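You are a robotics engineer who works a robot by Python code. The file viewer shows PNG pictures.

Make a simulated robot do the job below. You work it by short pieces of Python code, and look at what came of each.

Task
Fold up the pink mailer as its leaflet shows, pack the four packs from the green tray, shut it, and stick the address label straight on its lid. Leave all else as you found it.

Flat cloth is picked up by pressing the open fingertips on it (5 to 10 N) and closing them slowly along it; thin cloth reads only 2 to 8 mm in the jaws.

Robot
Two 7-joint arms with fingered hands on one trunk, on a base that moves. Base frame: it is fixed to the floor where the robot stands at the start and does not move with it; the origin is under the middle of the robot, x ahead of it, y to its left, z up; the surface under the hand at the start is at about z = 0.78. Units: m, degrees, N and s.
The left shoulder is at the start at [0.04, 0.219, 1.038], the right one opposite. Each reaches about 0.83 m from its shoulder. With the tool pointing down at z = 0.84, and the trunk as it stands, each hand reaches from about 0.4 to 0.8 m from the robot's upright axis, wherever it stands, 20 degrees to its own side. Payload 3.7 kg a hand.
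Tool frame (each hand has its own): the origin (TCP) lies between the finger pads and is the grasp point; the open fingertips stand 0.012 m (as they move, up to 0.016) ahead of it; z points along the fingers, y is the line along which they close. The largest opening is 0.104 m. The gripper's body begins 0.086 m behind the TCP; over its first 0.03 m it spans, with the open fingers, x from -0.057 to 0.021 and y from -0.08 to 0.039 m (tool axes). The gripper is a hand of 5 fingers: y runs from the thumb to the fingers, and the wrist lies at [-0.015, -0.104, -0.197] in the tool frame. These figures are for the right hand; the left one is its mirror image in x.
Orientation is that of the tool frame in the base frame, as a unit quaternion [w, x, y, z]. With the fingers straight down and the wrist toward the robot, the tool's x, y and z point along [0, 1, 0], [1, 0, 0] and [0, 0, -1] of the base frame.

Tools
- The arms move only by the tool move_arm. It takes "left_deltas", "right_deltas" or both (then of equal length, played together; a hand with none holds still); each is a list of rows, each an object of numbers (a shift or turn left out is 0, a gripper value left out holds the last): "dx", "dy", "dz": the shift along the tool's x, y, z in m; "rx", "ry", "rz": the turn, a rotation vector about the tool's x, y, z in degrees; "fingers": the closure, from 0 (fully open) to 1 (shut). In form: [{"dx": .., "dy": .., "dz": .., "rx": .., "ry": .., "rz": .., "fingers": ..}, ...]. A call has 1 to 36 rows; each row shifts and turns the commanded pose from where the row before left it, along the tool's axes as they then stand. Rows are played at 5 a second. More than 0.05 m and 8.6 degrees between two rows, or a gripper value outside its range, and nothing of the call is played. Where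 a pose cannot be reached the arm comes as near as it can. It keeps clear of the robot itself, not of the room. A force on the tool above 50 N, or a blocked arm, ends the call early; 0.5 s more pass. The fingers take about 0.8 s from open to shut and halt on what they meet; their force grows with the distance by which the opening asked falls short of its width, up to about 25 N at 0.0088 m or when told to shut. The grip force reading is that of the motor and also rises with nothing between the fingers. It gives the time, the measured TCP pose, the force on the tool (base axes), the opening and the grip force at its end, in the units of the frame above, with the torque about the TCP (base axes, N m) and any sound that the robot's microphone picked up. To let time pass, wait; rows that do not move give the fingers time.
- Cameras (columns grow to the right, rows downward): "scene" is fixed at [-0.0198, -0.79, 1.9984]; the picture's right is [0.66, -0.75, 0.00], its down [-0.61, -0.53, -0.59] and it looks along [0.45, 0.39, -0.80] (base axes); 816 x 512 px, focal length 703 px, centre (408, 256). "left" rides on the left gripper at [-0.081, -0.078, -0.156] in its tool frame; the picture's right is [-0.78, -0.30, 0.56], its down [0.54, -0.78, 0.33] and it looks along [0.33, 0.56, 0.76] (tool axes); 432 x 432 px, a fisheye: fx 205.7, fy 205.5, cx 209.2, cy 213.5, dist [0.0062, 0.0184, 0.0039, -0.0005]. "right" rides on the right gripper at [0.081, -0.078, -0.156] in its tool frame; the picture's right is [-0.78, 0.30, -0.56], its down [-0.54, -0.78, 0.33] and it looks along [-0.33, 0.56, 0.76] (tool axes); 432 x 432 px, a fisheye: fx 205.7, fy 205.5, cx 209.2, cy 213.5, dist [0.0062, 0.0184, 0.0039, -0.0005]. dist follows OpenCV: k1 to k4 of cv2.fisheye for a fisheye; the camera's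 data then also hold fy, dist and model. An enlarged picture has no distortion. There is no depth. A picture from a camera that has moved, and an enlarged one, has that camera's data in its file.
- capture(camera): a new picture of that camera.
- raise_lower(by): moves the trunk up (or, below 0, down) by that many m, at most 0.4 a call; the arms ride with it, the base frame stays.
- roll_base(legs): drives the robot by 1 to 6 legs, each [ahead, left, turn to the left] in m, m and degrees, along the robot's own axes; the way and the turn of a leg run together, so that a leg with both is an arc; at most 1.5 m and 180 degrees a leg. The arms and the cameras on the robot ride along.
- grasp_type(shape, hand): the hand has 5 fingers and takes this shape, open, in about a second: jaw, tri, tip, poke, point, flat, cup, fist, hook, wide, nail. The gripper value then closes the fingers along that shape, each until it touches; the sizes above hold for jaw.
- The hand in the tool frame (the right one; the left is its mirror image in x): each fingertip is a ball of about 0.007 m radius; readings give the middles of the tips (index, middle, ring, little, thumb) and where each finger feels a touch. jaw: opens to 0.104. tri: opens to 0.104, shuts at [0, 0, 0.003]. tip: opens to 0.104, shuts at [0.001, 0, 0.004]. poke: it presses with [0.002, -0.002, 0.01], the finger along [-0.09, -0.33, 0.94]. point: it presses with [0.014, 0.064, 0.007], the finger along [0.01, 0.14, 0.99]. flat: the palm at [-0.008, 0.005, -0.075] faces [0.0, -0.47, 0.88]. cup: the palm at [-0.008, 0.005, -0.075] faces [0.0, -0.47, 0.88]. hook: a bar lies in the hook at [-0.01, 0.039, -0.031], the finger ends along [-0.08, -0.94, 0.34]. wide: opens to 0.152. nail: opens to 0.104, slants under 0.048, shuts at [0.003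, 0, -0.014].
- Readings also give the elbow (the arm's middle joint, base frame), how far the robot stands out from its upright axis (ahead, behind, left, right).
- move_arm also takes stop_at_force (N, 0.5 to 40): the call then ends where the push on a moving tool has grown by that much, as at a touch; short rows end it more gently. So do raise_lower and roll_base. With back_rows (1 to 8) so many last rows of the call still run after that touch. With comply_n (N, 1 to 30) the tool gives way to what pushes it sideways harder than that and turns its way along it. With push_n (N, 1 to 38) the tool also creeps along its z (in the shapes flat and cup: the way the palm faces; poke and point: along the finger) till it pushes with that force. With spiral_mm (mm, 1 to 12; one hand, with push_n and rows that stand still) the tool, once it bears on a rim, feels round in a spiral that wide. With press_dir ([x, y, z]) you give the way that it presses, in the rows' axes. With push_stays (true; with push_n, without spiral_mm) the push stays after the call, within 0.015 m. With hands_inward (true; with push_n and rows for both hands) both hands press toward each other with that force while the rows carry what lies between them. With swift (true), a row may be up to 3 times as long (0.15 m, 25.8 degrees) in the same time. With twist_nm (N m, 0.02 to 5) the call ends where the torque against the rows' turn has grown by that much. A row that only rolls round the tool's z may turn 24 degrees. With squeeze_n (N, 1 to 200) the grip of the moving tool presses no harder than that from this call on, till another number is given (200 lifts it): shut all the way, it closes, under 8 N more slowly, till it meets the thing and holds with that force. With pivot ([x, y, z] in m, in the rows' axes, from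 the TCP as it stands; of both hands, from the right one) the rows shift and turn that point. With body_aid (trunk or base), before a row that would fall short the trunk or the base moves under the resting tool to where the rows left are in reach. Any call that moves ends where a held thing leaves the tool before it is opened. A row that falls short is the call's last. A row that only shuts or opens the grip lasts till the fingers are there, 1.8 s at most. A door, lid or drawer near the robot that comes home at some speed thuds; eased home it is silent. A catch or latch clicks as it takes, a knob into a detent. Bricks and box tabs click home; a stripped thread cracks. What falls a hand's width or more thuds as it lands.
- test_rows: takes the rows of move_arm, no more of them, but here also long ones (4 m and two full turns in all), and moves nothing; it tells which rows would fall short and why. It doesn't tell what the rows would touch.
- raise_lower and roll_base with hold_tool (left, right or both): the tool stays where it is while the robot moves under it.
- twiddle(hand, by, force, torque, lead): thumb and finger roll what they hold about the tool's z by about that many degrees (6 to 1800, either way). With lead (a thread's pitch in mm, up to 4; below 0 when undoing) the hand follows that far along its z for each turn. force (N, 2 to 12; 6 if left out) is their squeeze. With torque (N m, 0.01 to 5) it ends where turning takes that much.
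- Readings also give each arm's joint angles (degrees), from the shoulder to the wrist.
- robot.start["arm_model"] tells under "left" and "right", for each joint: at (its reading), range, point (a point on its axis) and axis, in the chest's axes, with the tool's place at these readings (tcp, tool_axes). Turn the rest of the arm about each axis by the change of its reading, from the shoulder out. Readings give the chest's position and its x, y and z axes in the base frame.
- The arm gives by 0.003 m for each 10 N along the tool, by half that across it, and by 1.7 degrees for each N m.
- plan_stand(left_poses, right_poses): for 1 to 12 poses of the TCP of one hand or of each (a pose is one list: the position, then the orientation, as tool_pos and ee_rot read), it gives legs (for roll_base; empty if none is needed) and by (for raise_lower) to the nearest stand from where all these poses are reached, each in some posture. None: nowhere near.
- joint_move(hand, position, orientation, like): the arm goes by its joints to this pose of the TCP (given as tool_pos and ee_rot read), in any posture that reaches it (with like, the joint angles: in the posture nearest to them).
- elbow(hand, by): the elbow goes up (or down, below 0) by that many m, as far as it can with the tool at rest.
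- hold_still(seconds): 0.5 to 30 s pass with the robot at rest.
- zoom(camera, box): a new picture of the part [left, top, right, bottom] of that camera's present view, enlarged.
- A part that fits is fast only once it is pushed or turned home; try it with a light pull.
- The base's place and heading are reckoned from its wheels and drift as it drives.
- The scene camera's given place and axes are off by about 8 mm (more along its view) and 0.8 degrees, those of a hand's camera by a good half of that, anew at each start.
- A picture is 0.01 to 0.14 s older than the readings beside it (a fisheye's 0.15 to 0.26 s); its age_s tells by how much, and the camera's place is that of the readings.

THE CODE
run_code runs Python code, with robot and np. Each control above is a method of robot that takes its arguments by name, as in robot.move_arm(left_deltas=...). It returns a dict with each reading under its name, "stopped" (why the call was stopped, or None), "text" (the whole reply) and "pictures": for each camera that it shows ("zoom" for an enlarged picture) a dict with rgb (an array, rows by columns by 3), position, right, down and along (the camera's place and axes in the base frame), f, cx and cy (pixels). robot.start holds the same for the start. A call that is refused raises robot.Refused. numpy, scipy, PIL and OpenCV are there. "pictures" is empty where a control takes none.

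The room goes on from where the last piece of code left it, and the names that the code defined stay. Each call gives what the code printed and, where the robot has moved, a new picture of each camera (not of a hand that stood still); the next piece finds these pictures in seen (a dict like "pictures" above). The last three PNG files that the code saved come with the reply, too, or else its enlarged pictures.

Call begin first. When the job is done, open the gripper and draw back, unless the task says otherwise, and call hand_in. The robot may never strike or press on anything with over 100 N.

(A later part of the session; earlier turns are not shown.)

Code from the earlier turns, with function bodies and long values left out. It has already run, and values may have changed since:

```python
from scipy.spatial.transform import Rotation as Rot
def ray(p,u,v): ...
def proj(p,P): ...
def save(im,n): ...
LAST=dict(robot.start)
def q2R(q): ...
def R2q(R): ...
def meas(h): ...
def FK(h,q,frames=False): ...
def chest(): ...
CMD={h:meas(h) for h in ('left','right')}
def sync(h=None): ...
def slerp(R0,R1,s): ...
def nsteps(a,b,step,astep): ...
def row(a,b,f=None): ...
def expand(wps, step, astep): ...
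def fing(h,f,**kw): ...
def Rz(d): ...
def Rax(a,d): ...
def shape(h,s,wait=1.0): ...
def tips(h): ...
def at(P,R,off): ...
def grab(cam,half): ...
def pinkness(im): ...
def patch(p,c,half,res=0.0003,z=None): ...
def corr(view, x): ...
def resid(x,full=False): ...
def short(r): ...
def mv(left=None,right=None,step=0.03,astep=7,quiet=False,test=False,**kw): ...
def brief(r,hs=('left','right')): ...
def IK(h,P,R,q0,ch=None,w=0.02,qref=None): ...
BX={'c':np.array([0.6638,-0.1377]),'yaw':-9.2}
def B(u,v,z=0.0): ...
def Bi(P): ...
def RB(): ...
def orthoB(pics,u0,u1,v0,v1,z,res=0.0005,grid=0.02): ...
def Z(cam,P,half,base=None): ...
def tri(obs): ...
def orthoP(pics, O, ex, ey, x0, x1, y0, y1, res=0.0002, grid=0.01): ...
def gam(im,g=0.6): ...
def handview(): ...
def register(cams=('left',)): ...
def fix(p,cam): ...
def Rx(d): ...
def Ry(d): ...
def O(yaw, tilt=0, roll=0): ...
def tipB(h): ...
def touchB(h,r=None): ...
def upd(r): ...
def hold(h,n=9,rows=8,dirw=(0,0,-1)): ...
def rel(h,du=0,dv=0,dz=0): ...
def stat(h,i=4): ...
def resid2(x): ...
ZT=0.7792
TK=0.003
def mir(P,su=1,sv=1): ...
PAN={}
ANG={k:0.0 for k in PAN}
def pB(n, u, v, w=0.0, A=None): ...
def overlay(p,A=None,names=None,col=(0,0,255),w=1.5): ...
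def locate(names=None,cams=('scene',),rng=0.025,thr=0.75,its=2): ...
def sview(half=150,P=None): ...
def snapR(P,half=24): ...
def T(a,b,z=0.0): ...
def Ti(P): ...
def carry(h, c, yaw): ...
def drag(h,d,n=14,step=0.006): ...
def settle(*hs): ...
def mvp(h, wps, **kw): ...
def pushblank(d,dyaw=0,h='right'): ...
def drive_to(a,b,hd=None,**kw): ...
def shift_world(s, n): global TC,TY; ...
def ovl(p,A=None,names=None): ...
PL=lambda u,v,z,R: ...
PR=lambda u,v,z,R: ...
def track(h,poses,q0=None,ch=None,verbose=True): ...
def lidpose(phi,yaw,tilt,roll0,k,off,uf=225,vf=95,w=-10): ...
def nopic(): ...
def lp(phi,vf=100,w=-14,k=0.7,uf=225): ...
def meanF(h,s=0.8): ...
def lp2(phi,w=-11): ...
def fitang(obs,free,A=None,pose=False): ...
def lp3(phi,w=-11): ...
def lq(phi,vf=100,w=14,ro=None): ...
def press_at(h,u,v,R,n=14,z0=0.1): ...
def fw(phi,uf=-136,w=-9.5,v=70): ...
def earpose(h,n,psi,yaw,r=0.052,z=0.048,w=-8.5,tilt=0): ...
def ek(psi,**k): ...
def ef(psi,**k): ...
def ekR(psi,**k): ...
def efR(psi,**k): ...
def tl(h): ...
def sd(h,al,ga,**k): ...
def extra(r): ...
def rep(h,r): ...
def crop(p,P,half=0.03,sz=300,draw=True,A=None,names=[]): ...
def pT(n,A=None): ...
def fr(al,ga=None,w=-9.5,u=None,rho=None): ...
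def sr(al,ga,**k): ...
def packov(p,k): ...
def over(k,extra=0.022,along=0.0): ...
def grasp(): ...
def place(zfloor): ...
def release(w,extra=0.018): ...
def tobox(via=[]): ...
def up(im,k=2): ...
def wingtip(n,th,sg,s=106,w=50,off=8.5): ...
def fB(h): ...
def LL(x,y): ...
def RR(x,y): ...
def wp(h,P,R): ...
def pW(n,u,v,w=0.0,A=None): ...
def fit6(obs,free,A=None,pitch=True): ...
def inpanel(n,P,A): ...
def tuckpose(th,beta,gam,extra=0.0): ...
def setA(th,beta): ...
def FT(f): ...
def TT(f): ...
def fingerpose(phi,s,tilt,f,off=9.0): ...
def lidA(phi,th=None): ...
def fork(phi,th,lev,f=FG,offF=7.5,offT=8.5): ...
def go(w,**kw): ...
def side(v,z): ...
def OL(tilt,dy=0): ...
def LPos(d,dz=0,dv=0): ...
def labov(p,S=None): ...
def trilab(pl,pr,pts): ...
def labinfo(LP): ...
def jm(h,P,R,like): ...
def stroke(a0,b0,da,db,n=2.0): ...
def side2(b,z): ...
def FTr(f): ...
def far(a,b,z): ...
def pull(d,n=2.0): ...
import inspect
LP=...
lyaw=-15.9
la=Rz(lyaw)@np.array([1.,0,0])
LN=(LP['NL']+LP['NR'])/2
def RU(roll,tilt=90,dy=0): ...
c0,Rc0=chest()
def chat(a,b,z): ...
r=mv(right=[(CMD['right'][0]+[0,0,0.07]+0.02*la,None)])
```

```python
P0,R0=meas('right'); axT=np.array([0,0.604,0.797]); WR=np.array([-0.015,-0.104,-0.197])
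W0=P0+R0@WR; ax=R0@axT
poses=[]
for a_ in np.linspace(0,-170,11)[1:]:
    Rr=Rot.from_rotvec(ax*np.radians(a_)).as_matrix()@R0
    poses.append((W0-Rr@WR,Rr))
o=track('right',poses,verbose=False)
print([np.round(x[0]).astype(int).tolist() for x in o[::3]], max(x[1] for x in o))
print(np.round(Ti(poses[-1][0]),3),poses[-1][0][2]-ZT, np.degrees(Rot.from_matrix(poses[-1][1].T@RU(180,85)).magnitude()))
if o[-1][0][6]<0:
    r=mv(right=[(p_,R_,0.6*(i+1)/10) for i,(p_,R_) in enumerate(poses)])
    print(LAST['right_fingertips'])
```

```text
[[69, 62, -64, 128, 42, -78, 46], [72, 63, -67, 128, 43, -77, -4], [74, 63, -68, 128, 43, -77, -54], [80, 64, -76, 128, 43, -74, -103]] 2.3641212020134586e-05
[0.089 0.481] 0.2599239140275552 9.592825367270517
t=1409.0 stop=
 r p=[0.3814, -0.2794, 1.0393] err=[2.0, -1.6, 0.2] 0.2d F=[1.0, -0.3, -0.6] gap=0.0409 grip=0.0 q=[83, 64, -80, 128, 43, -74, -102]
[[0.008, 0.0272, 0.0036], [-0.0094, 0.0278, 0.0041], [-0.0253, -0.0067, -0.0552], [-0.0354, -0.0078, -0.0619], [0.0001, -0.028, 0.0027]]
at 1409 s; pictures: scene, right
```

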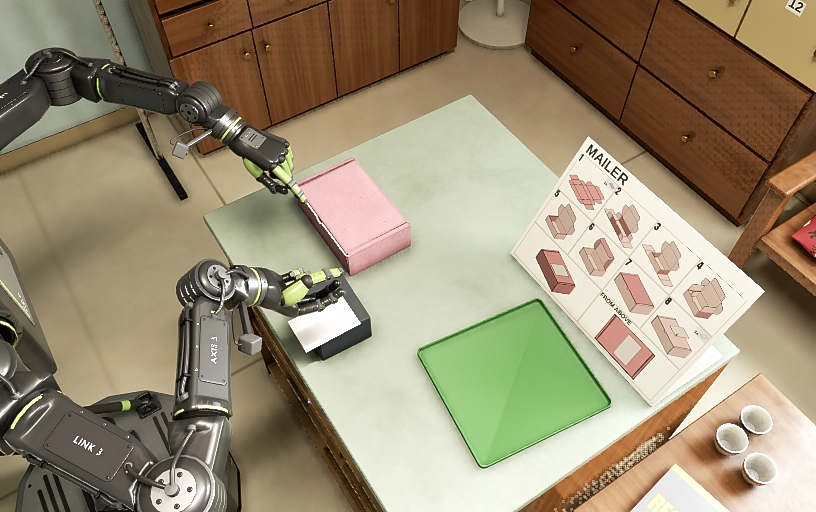

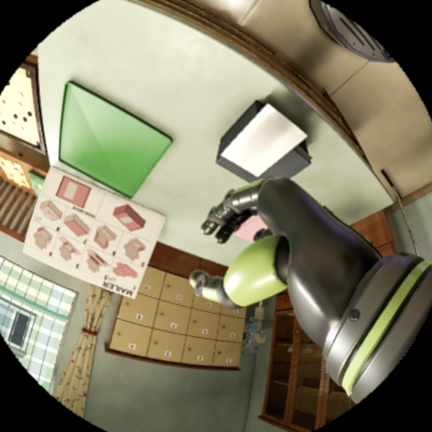

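```python
r=mvp('right',[(T(0.05,0.43,0.17),RU(180,85))]); brief(r,('right',))
def tp(): return (np.round(np.array(LAST['right_fingertips'])[[0,1,2,4]]*1000,1).tolist(),LAST['right_finger_gap'],LAST['right_grip_force'])
for s in ['tri','jaw','tip']:
    shape('right',s,0)
    r=mv(right=[(None,None,0.8)],quiet=True); print(s,'0.8',tp())
    r=mv(right=[(None,None,0.95)],quiet=True); print(s,'0.95',tp())
    r=mv(right=[(None,None,1.0)],quiet=True,squeeze_n=4); print(s,'1',tp())
    upd(robot.hold_still(seconds=3)); print(s,'3s',tp())
    if s=='tri':
        pl=Z('left',meas('right')[0],25); pr=Z('right',meas('right')[0],40); save(up(np.hstack([pl['rgb'],pr['rgb']])),'a.png')
```

```text
t=1411.3 stop=
 r p=[0.3542, -0.2196, 0.9486] err=[-0.7, -0.9, -0.6] 0.2d F=[0.2, 0.3, 0.1] gap=0.0416 grip=0.0 q=[77, 57, -91, 134, 29, -79, -96]
tri 0.8 ([[8.8, 17.1, 3.9], [-9.8, 17.8, 3.8], [-25.3, -6.7, -55.2], [0.3, -17.5, 2.7]], 0.0192, 0.0)
tri 0.95 ([[7.8, 7.5, 2.9], [-8.6, 7.9, 3.0], [-24.4, -7.6, -56.4], [0.8, -4.6, 0.8]], 0.0055, 0.1)
tri 1 ([[7.9, 4.8, 3.8], [-9.1, 5.4, 3.1], [-25.1, -6.5, -56.7], [-0.4, -3.5, 2.8]], 0.0001, 3.8)
tri 3s ([[9.2, 4.4, 4.1], [-9.2, 4.6, 4.0], [-24.9, -6.2, -62.6], [-0.4, -3.5, 2.8]], 0.0001, 3.9)
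jaw 0.8 ([[6.5, 17.7, 4.2], [-10.9, 18.1, 4.5], [-28.1, 18.1, 0.1], [0.5, -19.6, 2.8]], 0.0194, 0.1)
jaw 0.95 ([[6.7, 8.6, 4.7], [-10.8, 10.6, 3.8], [-28.3, 9.6, 1.3], [-0.1, -9.5, 2.5]], 0.005, 0.0)
jaw 1 ([[6.5, 3.9, 4.3], [-11.3, 3.9, 3.2], [-27.8, 4.0, 1.0], [-0.5, -4.2, 3.2]], 0.0, 4.2)
jaw 3s ([[6.5, 3.9, 4.3], [-11.3, 3.9, 3.2], [-27.8, 4.0, 1.0], [-0.5, -4.2, 3.2]], 0.0, 4.3)
tip 0.8 ([[0.9, 18.3, 5.0], [-9.1, -3.5, -47.0], [-25.3, -7.1, -56.1], [-0.4, -17.3, 2.4]], 0.0191, 0.0)
tip 0.95 ([[1.5, 8.4, 4.1], [-9.1, -3.5, -47.0], [-25.3, -7.4, -54.5], [0.1, -10.1, 3.1]], 0.004, 0.0)
tip 1 ([[2.3, 5.2, 4.4], [-9.0, -3.4, -48.1], [-25.0, -6.7, -55.6], [0.3, -7.5, 3.0]], 0.0, 3.9)
tip 3s ([[2.0, 4.4, 3.4], [-9.3, -4.3, -55.7], [-24.4, -6.1, -62.2], [0.3, -7.5, 3.0]], 0.0, 3.9)
at 1435 s; pictures: scene, right, a.png
```

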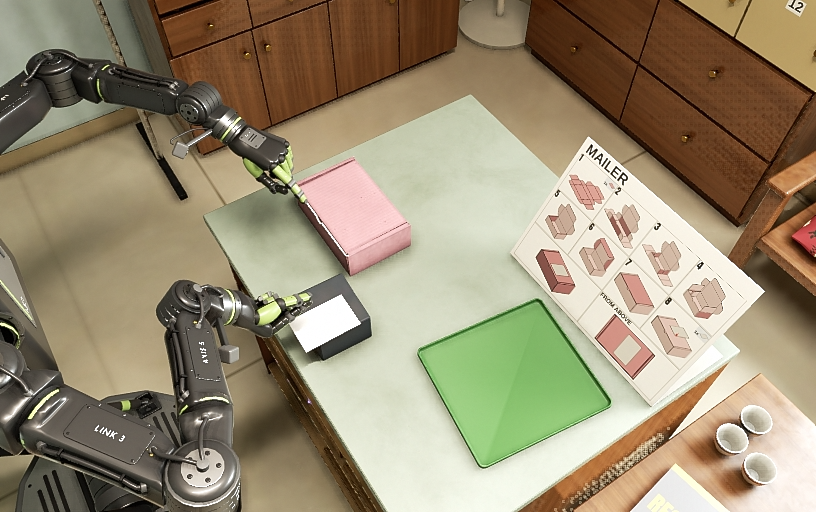

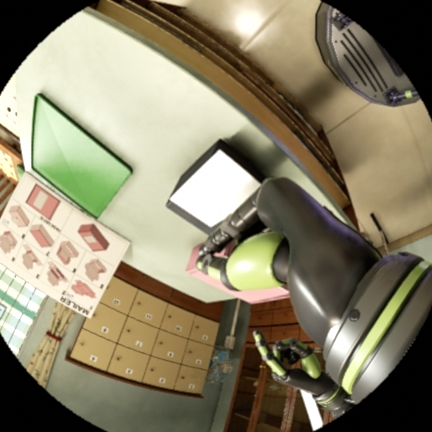

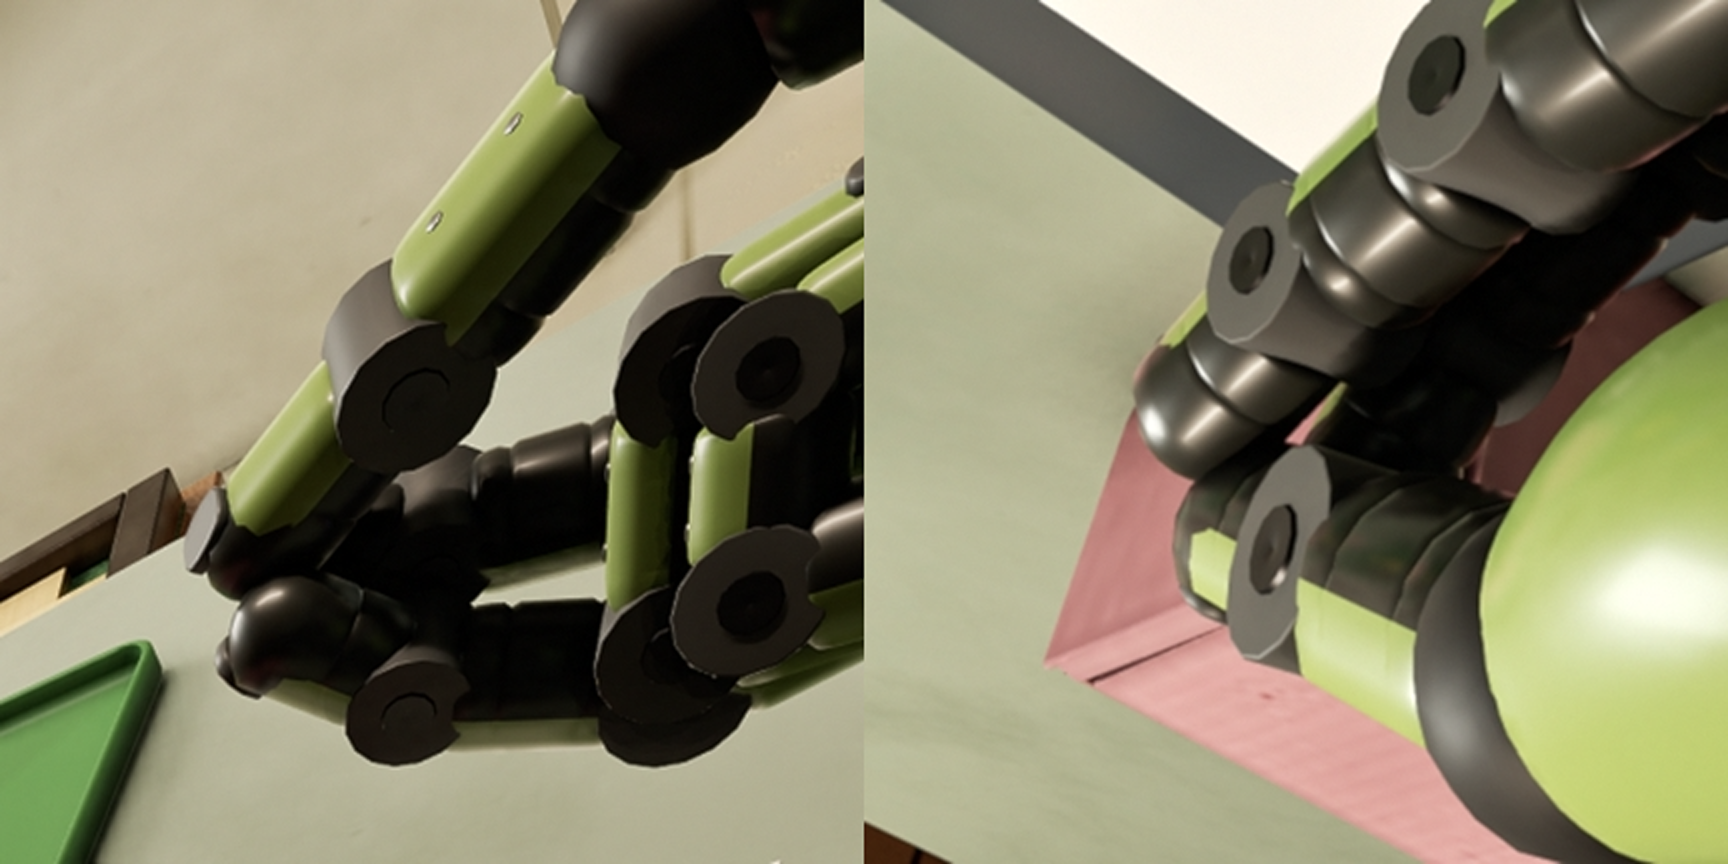

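```python
shape('right','tri',0)
r=mv(right=[(T(0.045,0.42,0.15),RU(180,85),0.9)],quiet=True)
Pr=T(0.045,0.42,0.15)
mv(right=[(Pr,RU(r_,85)) for r_ in range(195,361,15)],test=True)
for seg in ([195,210,225,240],[255,270,285,300],[315,330,345,360]):
    if r['bad']: break
    r=mv(right=[(Pr,RU(r_,85)) for r_ in seg],astep=5)
    print('elbow',np.round(Ti(LAST['right_elbow']),2),LAST['right_elbow'][2])
```

```text
every row is in reach
right fingertips at the last pose, as now bent (base frame): [[0.361, -0.203, 0.96], [0.356, -0.219, 0.958], [0.292, -0.217, 0.927], [0.282, -0.227, 0.927], [0.353, -0.209, 0.902]]
t=1442.6 stop=
 r p=[0.3523, -0.2083, 0.9284] err=[-0.4, -0.6, -0.8] 0.2d F=[-0.4, -0.1, -0.1] gap=0.0117 grip=0.1 q=[50, 73, -74, 130, 7, -26, -46]
elbow [-0.32  0.73] 1.0679
t=1445.5 stop=
 r p=[0.3521, -0.2076, 0.9285] err=[-0.6, 0.1, -0.7] 0.3d F=[0.4, 0.5, 1.1] gap=0.0118 grip=0.1 q=[-10, 36, -9, 118, -27, 10, 0]
elbow [-0.43  0.62] 0.8798
t=1448.5 stop=
 r p=[0.3518, -0.2072, 0.9285] err=[-0.9, 0.5, -0.7] 0.4d F=[0.4, -0.1, 0.2] gap=0.0118 grip=0.0 q=[-12, -2, 1, 110, -5, 25, 3]
elbow [-0.45  0.42] 0.8255
at 1449 s; pictures: scene, right
```

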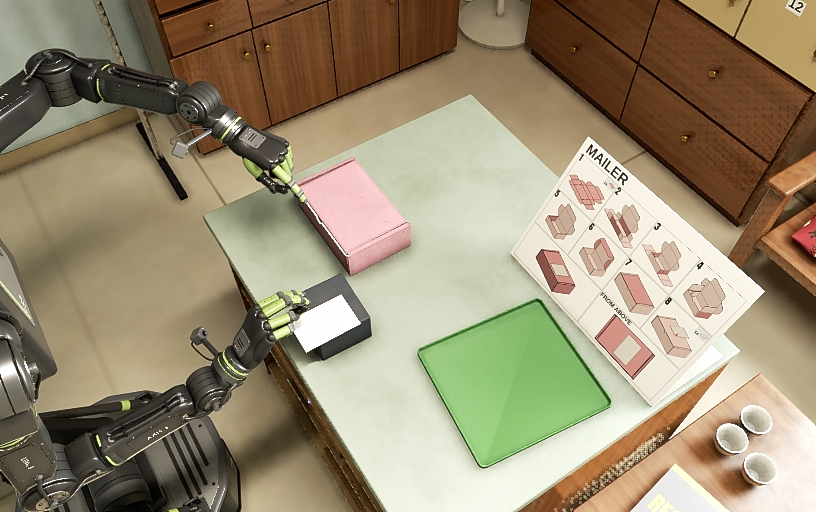

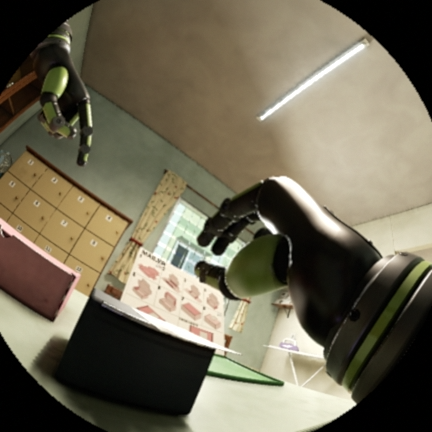

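```python
print(BX,{k:round(float(v),1) for k,v in ANG.items()})
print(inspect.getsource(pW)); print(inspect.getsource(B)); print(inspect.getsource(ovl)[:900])
r=mv(right=[(T(0.08,0.38,0.2),RU(0,60))])
pl=Z('left',B(-0.075,0,0.05),75); pr=Z('right',B(-0.075,0,0.05),75)
save(up(np.hstack([pl['rgb'],pr['rgb']])),'a.png'); save(up(np.hstack([ovl(pl,ANG),ovl(pr,ANG)])),'b.png')
```

```text
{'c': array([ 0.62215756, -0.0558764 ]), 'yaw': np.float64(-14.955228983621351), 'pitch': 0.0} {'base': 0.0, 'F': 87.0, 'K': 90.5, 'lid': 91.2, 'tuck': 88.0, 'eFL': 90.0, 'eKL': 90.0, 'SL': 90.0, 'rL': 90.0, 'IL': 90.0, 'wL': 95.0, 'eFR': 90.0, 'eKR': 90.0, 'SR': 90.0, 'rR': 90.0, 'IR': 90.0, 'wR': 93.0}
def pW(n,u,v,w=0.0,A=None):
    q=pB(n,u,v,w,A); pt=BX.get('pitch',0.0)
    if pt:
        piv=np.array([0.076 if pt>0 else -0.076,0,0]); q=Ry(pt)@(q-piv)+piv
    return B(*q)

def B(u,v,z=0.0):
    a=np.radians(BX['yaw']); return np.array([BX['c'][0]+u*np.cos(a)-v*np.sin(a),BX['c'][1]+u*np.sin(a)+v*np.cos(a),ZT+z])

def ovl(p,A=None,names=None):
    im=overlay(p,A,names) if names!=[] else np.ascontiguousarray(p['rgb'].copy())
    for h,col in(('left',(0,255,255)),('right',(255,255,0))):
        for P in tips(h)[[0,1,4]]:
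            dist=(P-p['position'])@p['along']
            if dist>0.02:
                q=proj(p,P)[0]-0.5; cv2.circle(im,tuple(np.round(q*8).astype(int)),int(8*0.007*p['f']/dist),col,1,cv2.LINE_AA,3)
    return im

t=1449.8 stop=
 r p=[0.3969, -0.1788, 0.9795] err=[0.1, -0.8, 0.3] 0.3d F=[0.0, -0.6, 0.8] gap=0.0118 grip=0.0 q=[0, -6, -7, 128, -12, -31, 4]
at 1450 s; pictures: scene, right, a.png, b.png
```

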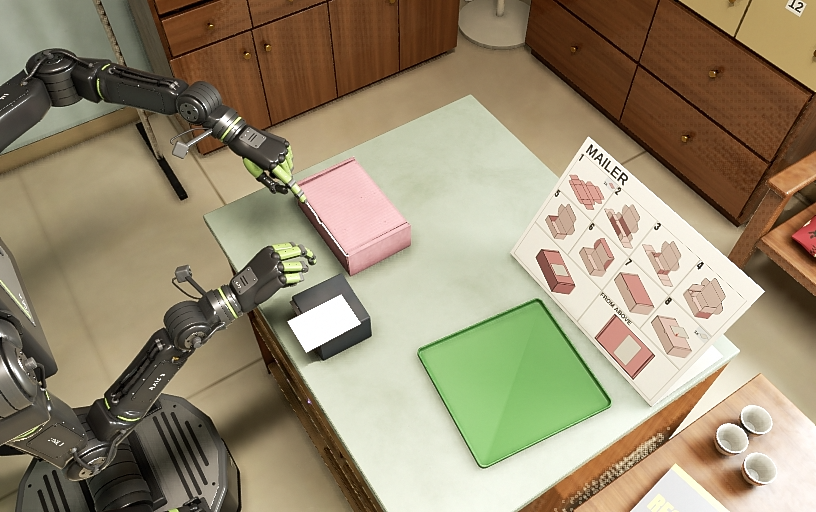

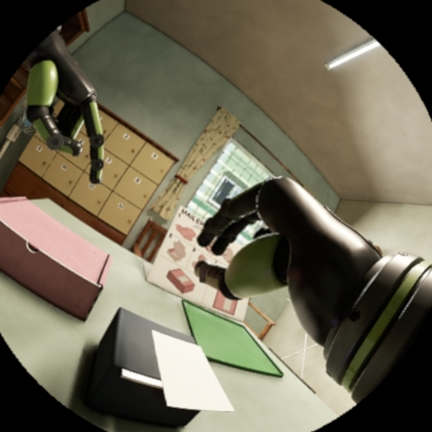

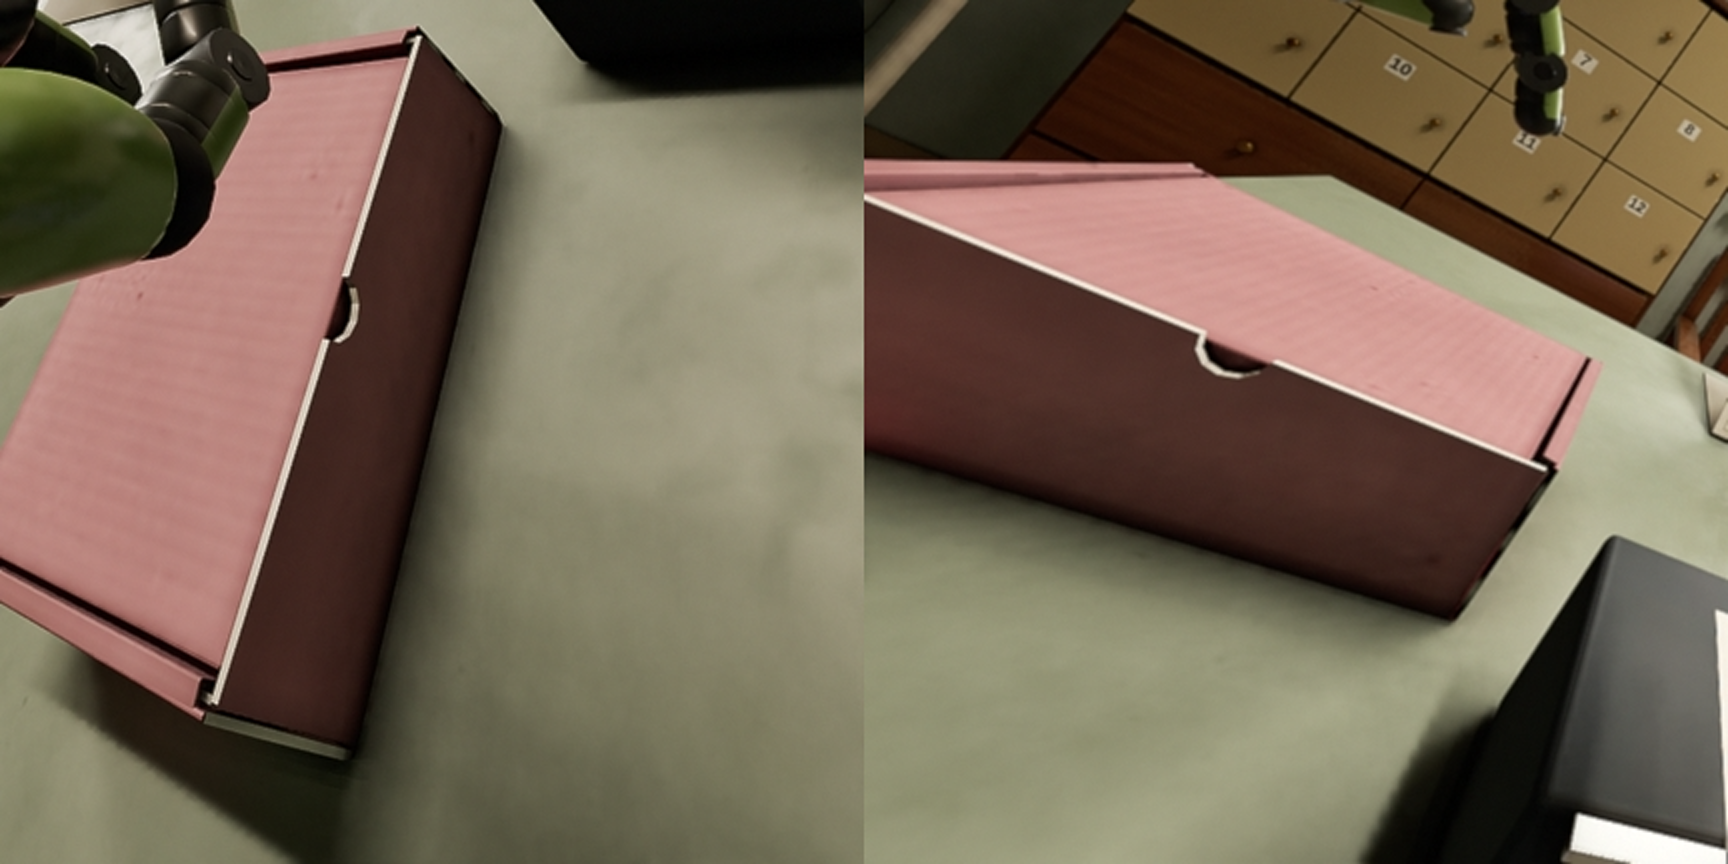

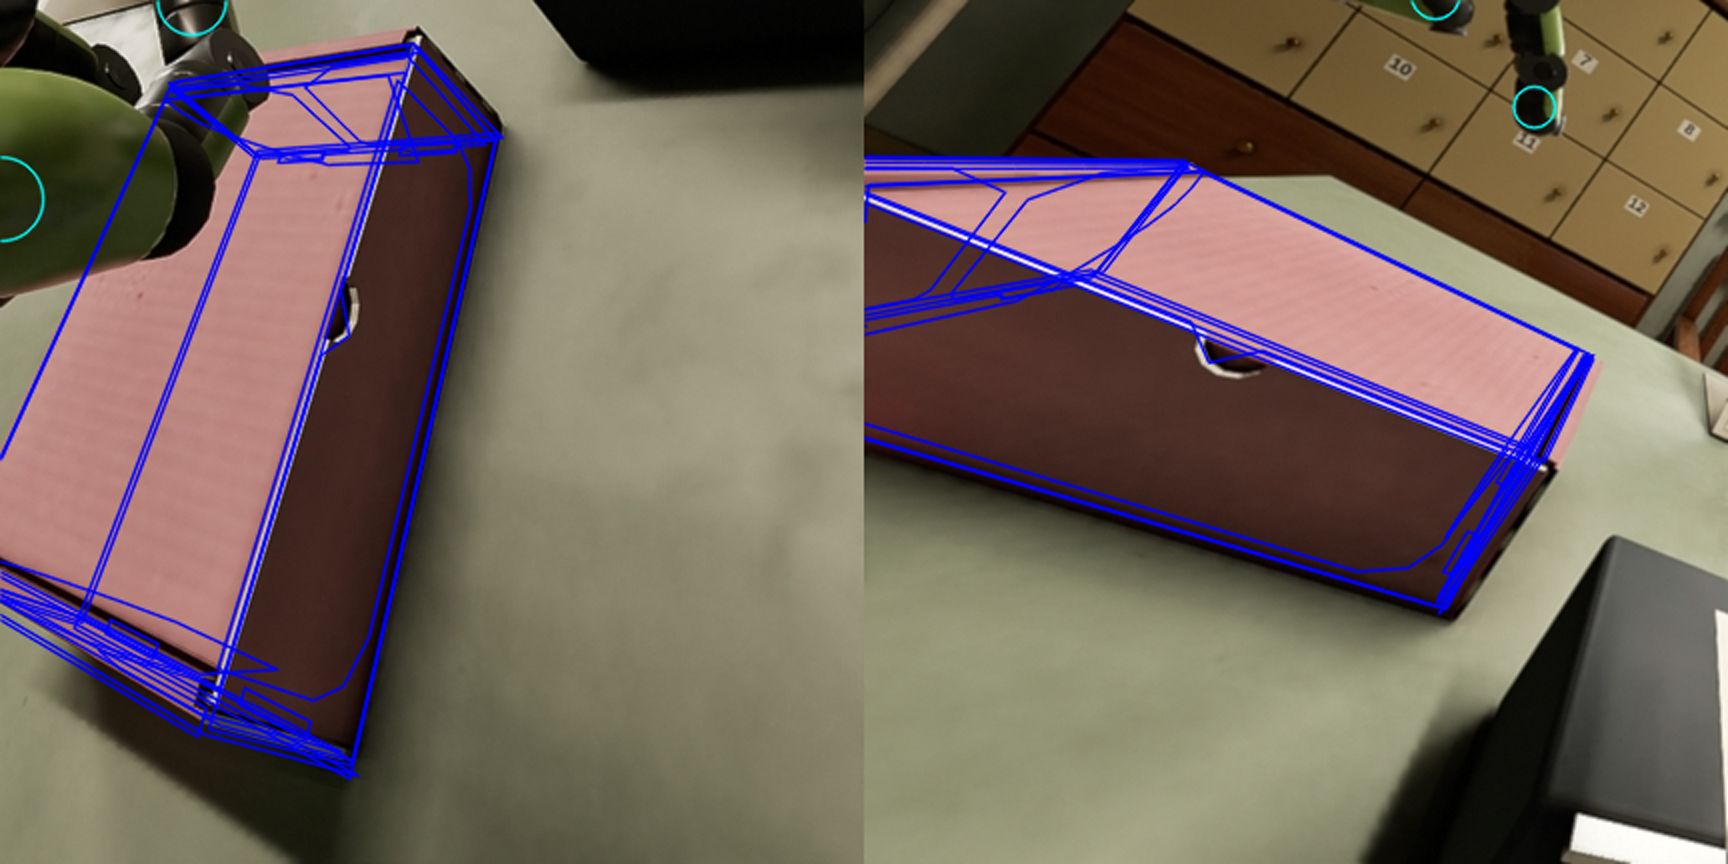

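```python
print(PAN['lid'],PAN['F'],TK)
obs=[(pl,'F',-146,-112.5,0,*LL(417,38)),(pl,'F',-146,112.5,0,*LL(215,704)),(pr,'F',-146,-112.5,0,*RR(1546,468)),
     (pl,'F',-146,0,0,*LL(335,309)),(pr,'F',-146,0,0,*RR(1238,347)),(pr,'base',-77.5,-113,-1.3,*RR(1453,621)),(pl,'base',-77.5,-113,-1.3,*LL(503,125)),(pl,'base',-77.5,113,-1.3,*LL(349,759))]
ANG=fit6(obs,['F'],pitch=False)
save(up(np.hstack([ovl(pl,ANG,['F','lid']),ovl(pr,ANG,['F','lid'])])),'b.png')
z=robot.zoom(camera='scene',box=[560,300,690,382])['pictures']['zoom']; save(z['rgb'],'a.png')
```

```text
('K', (146, 0), (1, 0), [(146, -104.5), (291, -104.5), (291, 104.5), (146, 104.5)]) ('base', (-74.5, 0), (-1, 0), [(-74.5, -112.5), (-146, -112.5), (-146, -11), (-135, 0), (-146, 11), (-146, 112.5), (-74.5, 112.5)]) 0.003
{'F': 84.4} res [2.2, -0.6, -0.2, 1.3, 0.7, -0.2, 1.0, 0.1, 1.6, -1.7, -3.2, -2.2, -0.0, 3.3, 2.6, -4.1] [ 0.6245 -0.0623] yaw -15.65 pitch 0.0
at 1450 s; pictures: b.png, a.png
```

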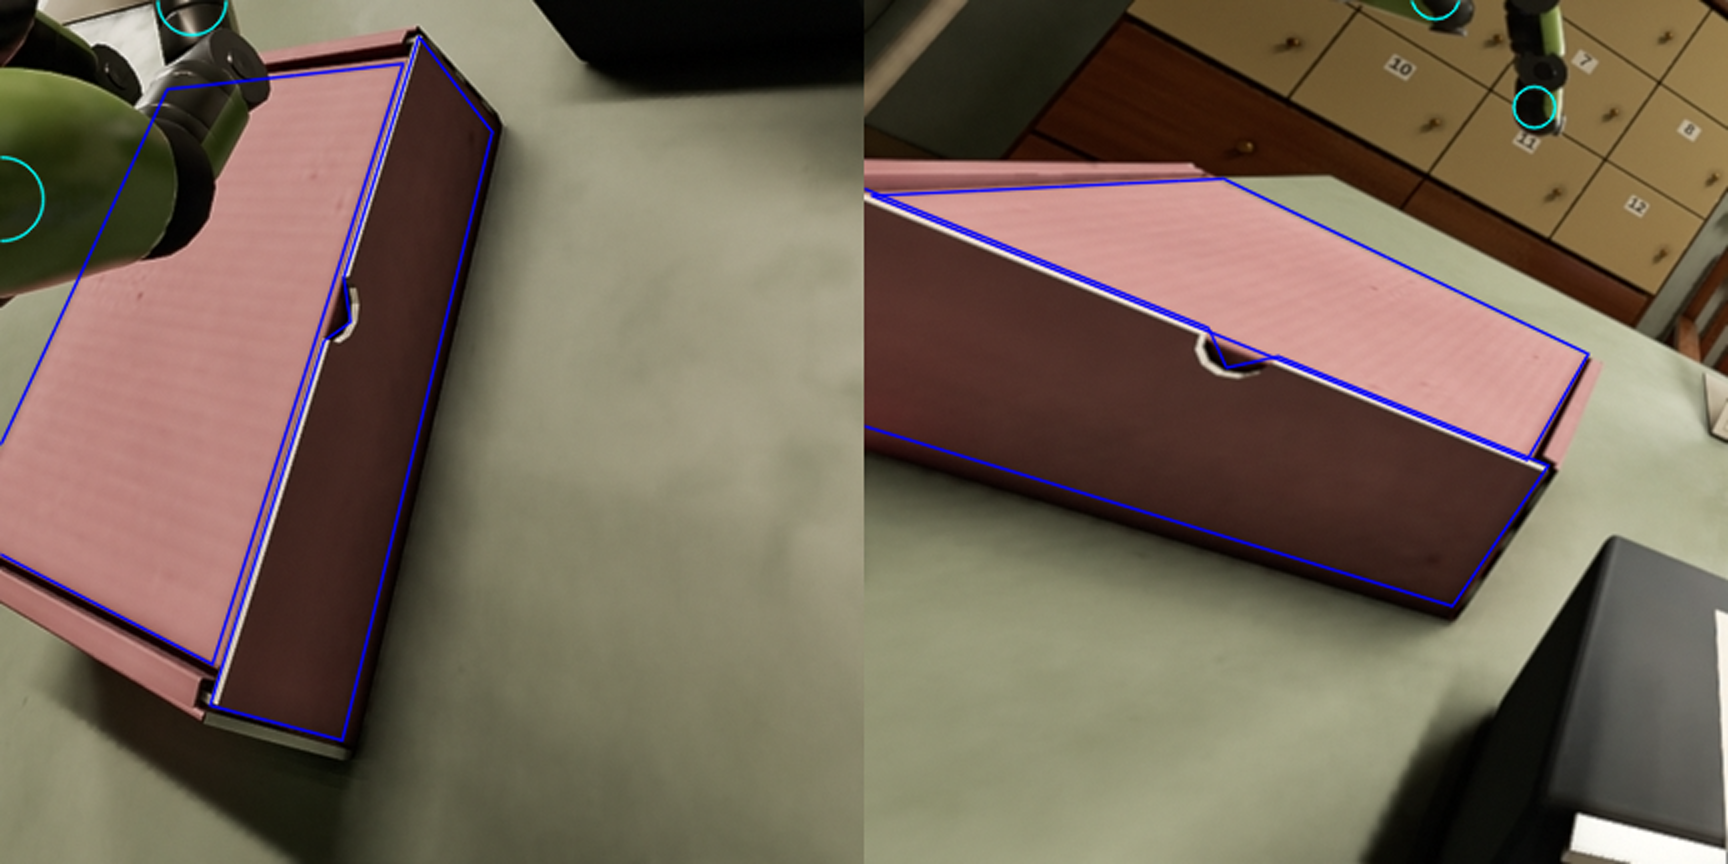

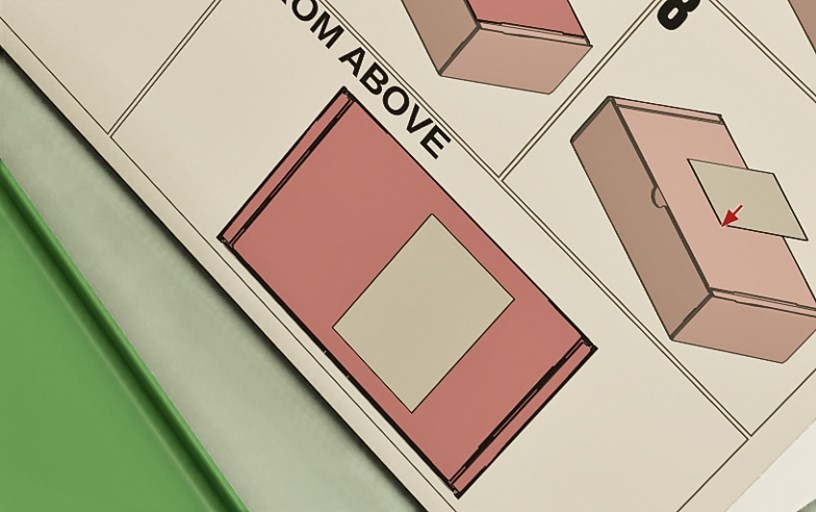

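```python
pl=Z('left',T(0.076,0.435,0.075),38); pr=Z('right',T(0.07,0.435,0.075),62)
save(up(np.hstack([pl['rgb'],pr['rgb']])),'a.png')
print({k:(np.round(proj(pl,P)[0]*2),np.round(proj(pr,P)[0]*2+[864,0])) for k,P in LP.items()})
```

```text
{'NL': (array([655., 554.]), array([1216.,  582.])), 'NR': (array([646., 303.]), array([1539.,  620.])), 'FR': (array([ 94., 499.]), array([1382.,  182.])), 'FL': (array([ 40., 714.]), array([1198.,  112.])), 'barL': (array([500., 747.]), array([1021.,  395.]))}
at 1450 s; pictures: a.png
```

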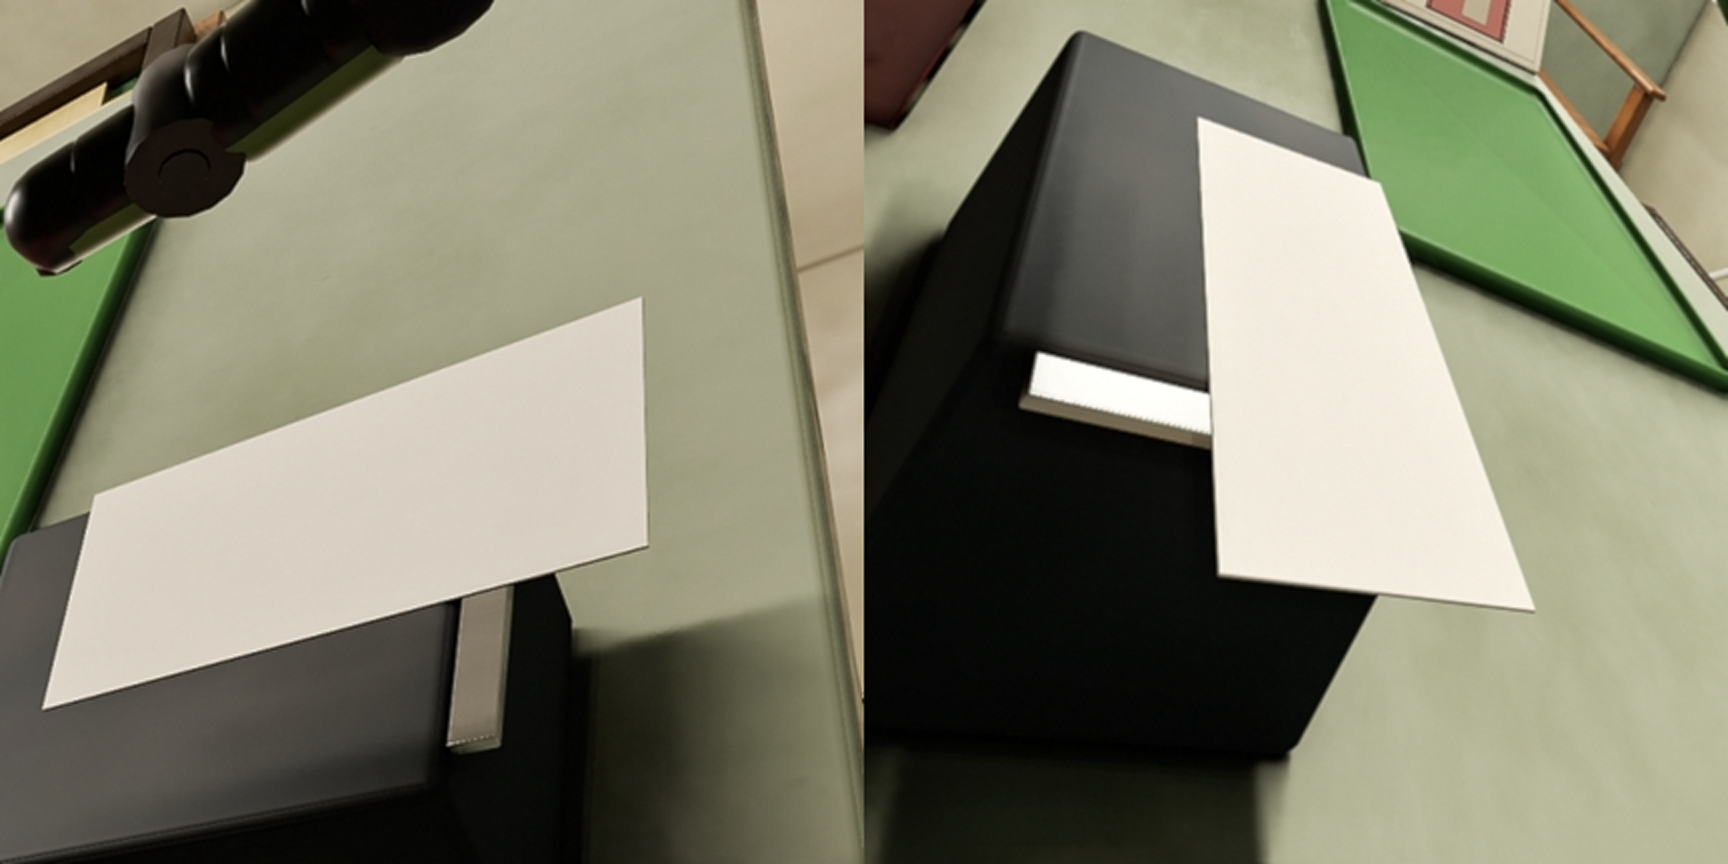

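```python
LP=trilab(pl,pr,{'NL':((648,546),(1218,574)),'NR':((642,297),(1534,610)),'FR':((95,495),(1381,183)),'FL':((43,709),(1198,117)),'barL':((499,736),(1025,393))})
labinfo(LP)
r=mv(right=[(T(0.045,0.42,0.16),RU(0,85))],quiet=True)
Pr=T(0.045,0.42,0.16)
for seg in ([345,330,315,300],[285,270,255,240],[225,210,195,180]):
    if r['bad']: break
    r=mv(right=[(Pr,RU(r_,85)) for r_ in seg],astep=6)
    print('elbow',np.round(Ti(LAST['right_elbow']),2),LAST['right_elbow'][2])
```

```text
NL [ 19.2 395.1] 75.2 [0.5 0.5]
NR [ 17.4 470.5] 75.6 [0.6 0.6]
FR [131.4 474.2] 75.1 [0.7 0.7]
FL [133.  398.2] 75.1 [0.8 0.8]
barL [ 42.2 356.4] 75.1 [0.5 0.5]
len 0.114 wid 0.0757 yaw -16.61 -16.19 centre [0.0753 0.4345] pitch 0.2 roll -0.1
t=1454.5 stop=
 r p=[0.3512, -0.2103, 0.9396] err=[-1.5, -2.6, 0.4] 0.1d F=[0.0, -0.4, 0.8] gap=0.0118 grip=0.0 q=[-9, 38, -10, 120, -25, 8, -1]
elbow [-0.43  0.63] 0.8887
t=1457.4 stop=
 r p=[0.3515, -0.2105, 0.9391] err=[-1.2, -2.8, -0.1] 0.4d F=[-1.5, -0.6, -0.2] gap=0.0118 grip=0.0 q=[53, 73, -76, 131, 9, -27, -46]
elbow [-0.32  0.73] 1.0787
t=1460.1 stop=
 r p=[0.3536, -0.207, 0.9402] err=[0.9, 0.7, 1.0] 0.4d F=[-0.4, -0.2, -0.4] gap=0.0118 grip=0.1 q=[75, 55, -91, 134, 26, -81, -94]
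elbow [-0.22  0.68] 1.0872
at 1460 s; pictures: scene, right
```

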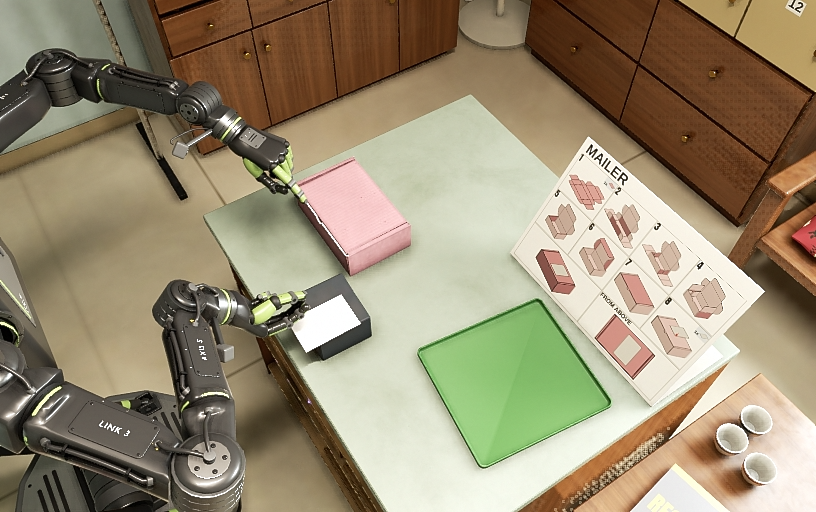

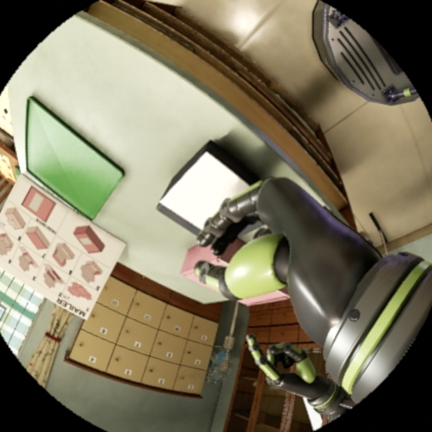

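```python
lyaw=-16.4
la=Rz(lyaw)@np.array([1.,0,0]); lv=Rz(lyaw)@np.array([0,1.,0])
LN=(LP['NL']+LP['NR'])/2; LN[2]=ZT+0.0753
upd(robot.raise_lower(by=0.05)); sync(); print(LAST['chest position'])
path=[(LN-0.005*la+[0,0,0.075],RU(180,85),0.75),(LN-0.022*la+[0,0,0.045],RU(180,85)),(LN-0.022*la+[0,0,0.0005],RU(180,85))]
o=track('right',[p[:2] for p in path])
if max(x[1] for x in o)<0.002:
    r=mvp('right',path,step=0.015); brief(r,('right',))
    pl=Z('left',LN,30); pr=Z('right',LN,50); save(up(np.hstack([labov(pl),labov(pr)])),'a.png')
```

```text
[-0.0654, 0.1146, 1.1898]
[ 47  57 -77 135  10 -79 -98] err 0 mm 0 d elbow [-0.53 -0.49  0.29] wrist [-0.44 -0.21  0.27]
[ 37  56 -73 134   3 -78 -99] err 0 mm 0 d elbow [-0.55 -0.49  0.26] wrist [-0.46 -0.21  0.24]
[ 29  54 -72 128  -4 -73 -99] err 0 mm 0 d elbow [-0.57 -0.48  0.24] wrist [-0.46 -0.21  0.2 ]
t=1465.1 stop=
 r p=[0.3022, -0.2059, 0.8538] err=[-0.3, 1.1, -1.2] 0.3d F=[0.7, 0.9, 0.7] gap=0.0258 grip=0.0 q=[56, 54, -103, 128, -3, -74, -81]
at 1465 s; pictures: scene, right, left, a.png
```

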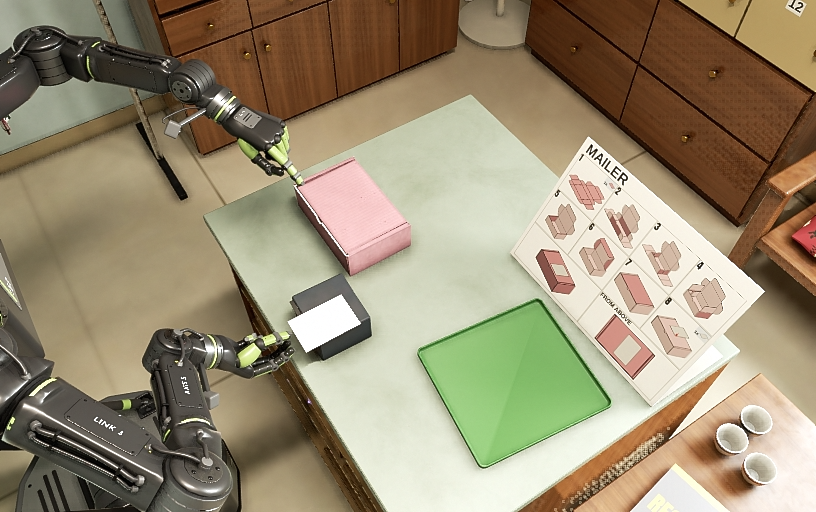

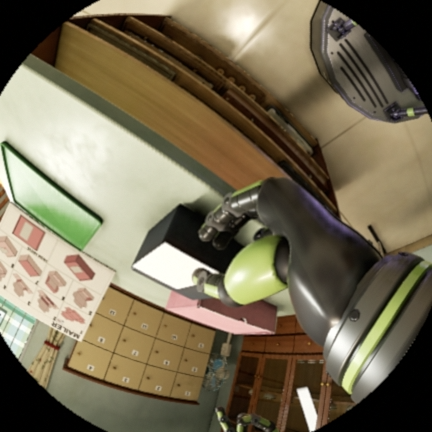

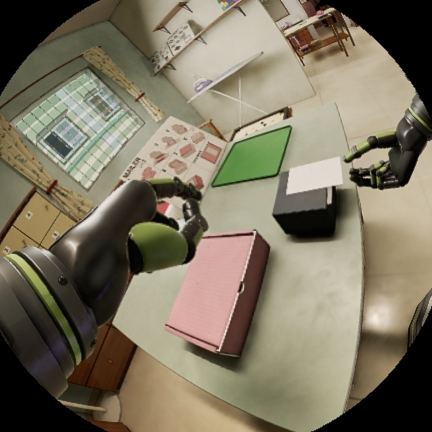

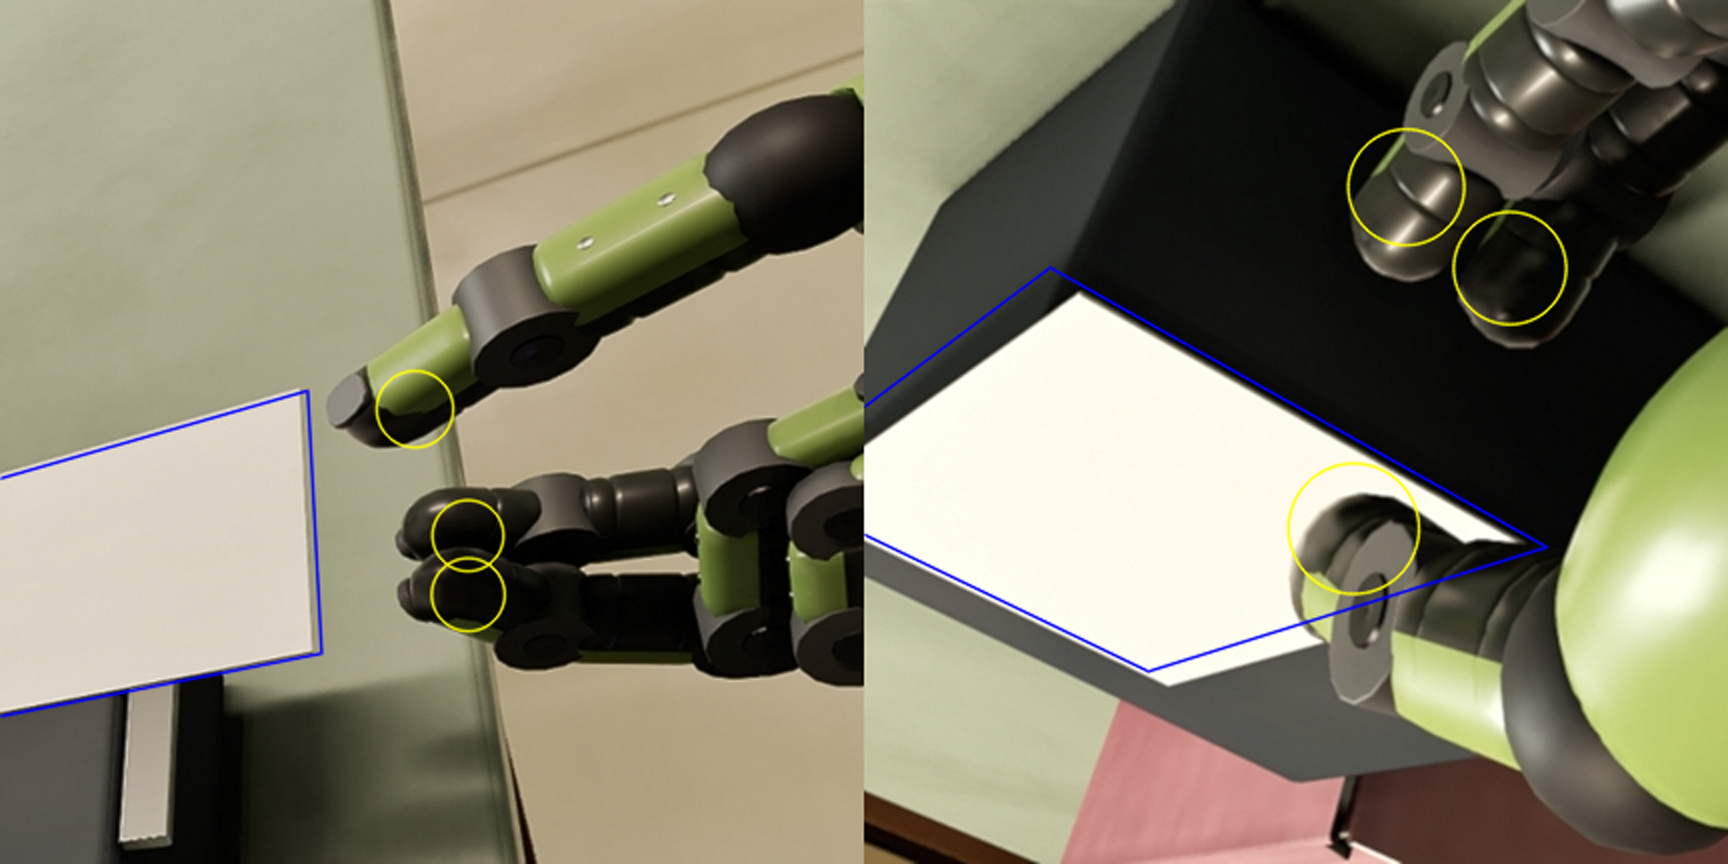

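```python
r=mv(right=[(LN+0.006*la+[0,0,0.001],None)],step=0.004,stop_at_force=4)
settle('right'); print(np.round(Ti(meas('right')[0])*1000,1),(meas('right')[0][2]-ZT)*1000,fB('right'),LAST.get('right_touch') if 'right_touch' in r else None)
pl=Z('left',LN+0.01*la,26); pr=Z('right',LN,50); save(up(np.hstack([labov(pl),labov(pr)])),'a.png')
```

```text
t=1467.0 stop=
 r p=[0.3289, -0.214, 0.8555] err=[-0.5, 0.9, 0.0] 0.3d F=[0.1, -0.2, 0.3] gap=0.0258 grip=0.0 q=[58, 53, -101, 124, 1, -71, -83]
[ 24.7 432.5] 76.40000000000002 [0.6, -0.3, -0.5] None
at 1468 s; pictures: scene, right, a.png
```

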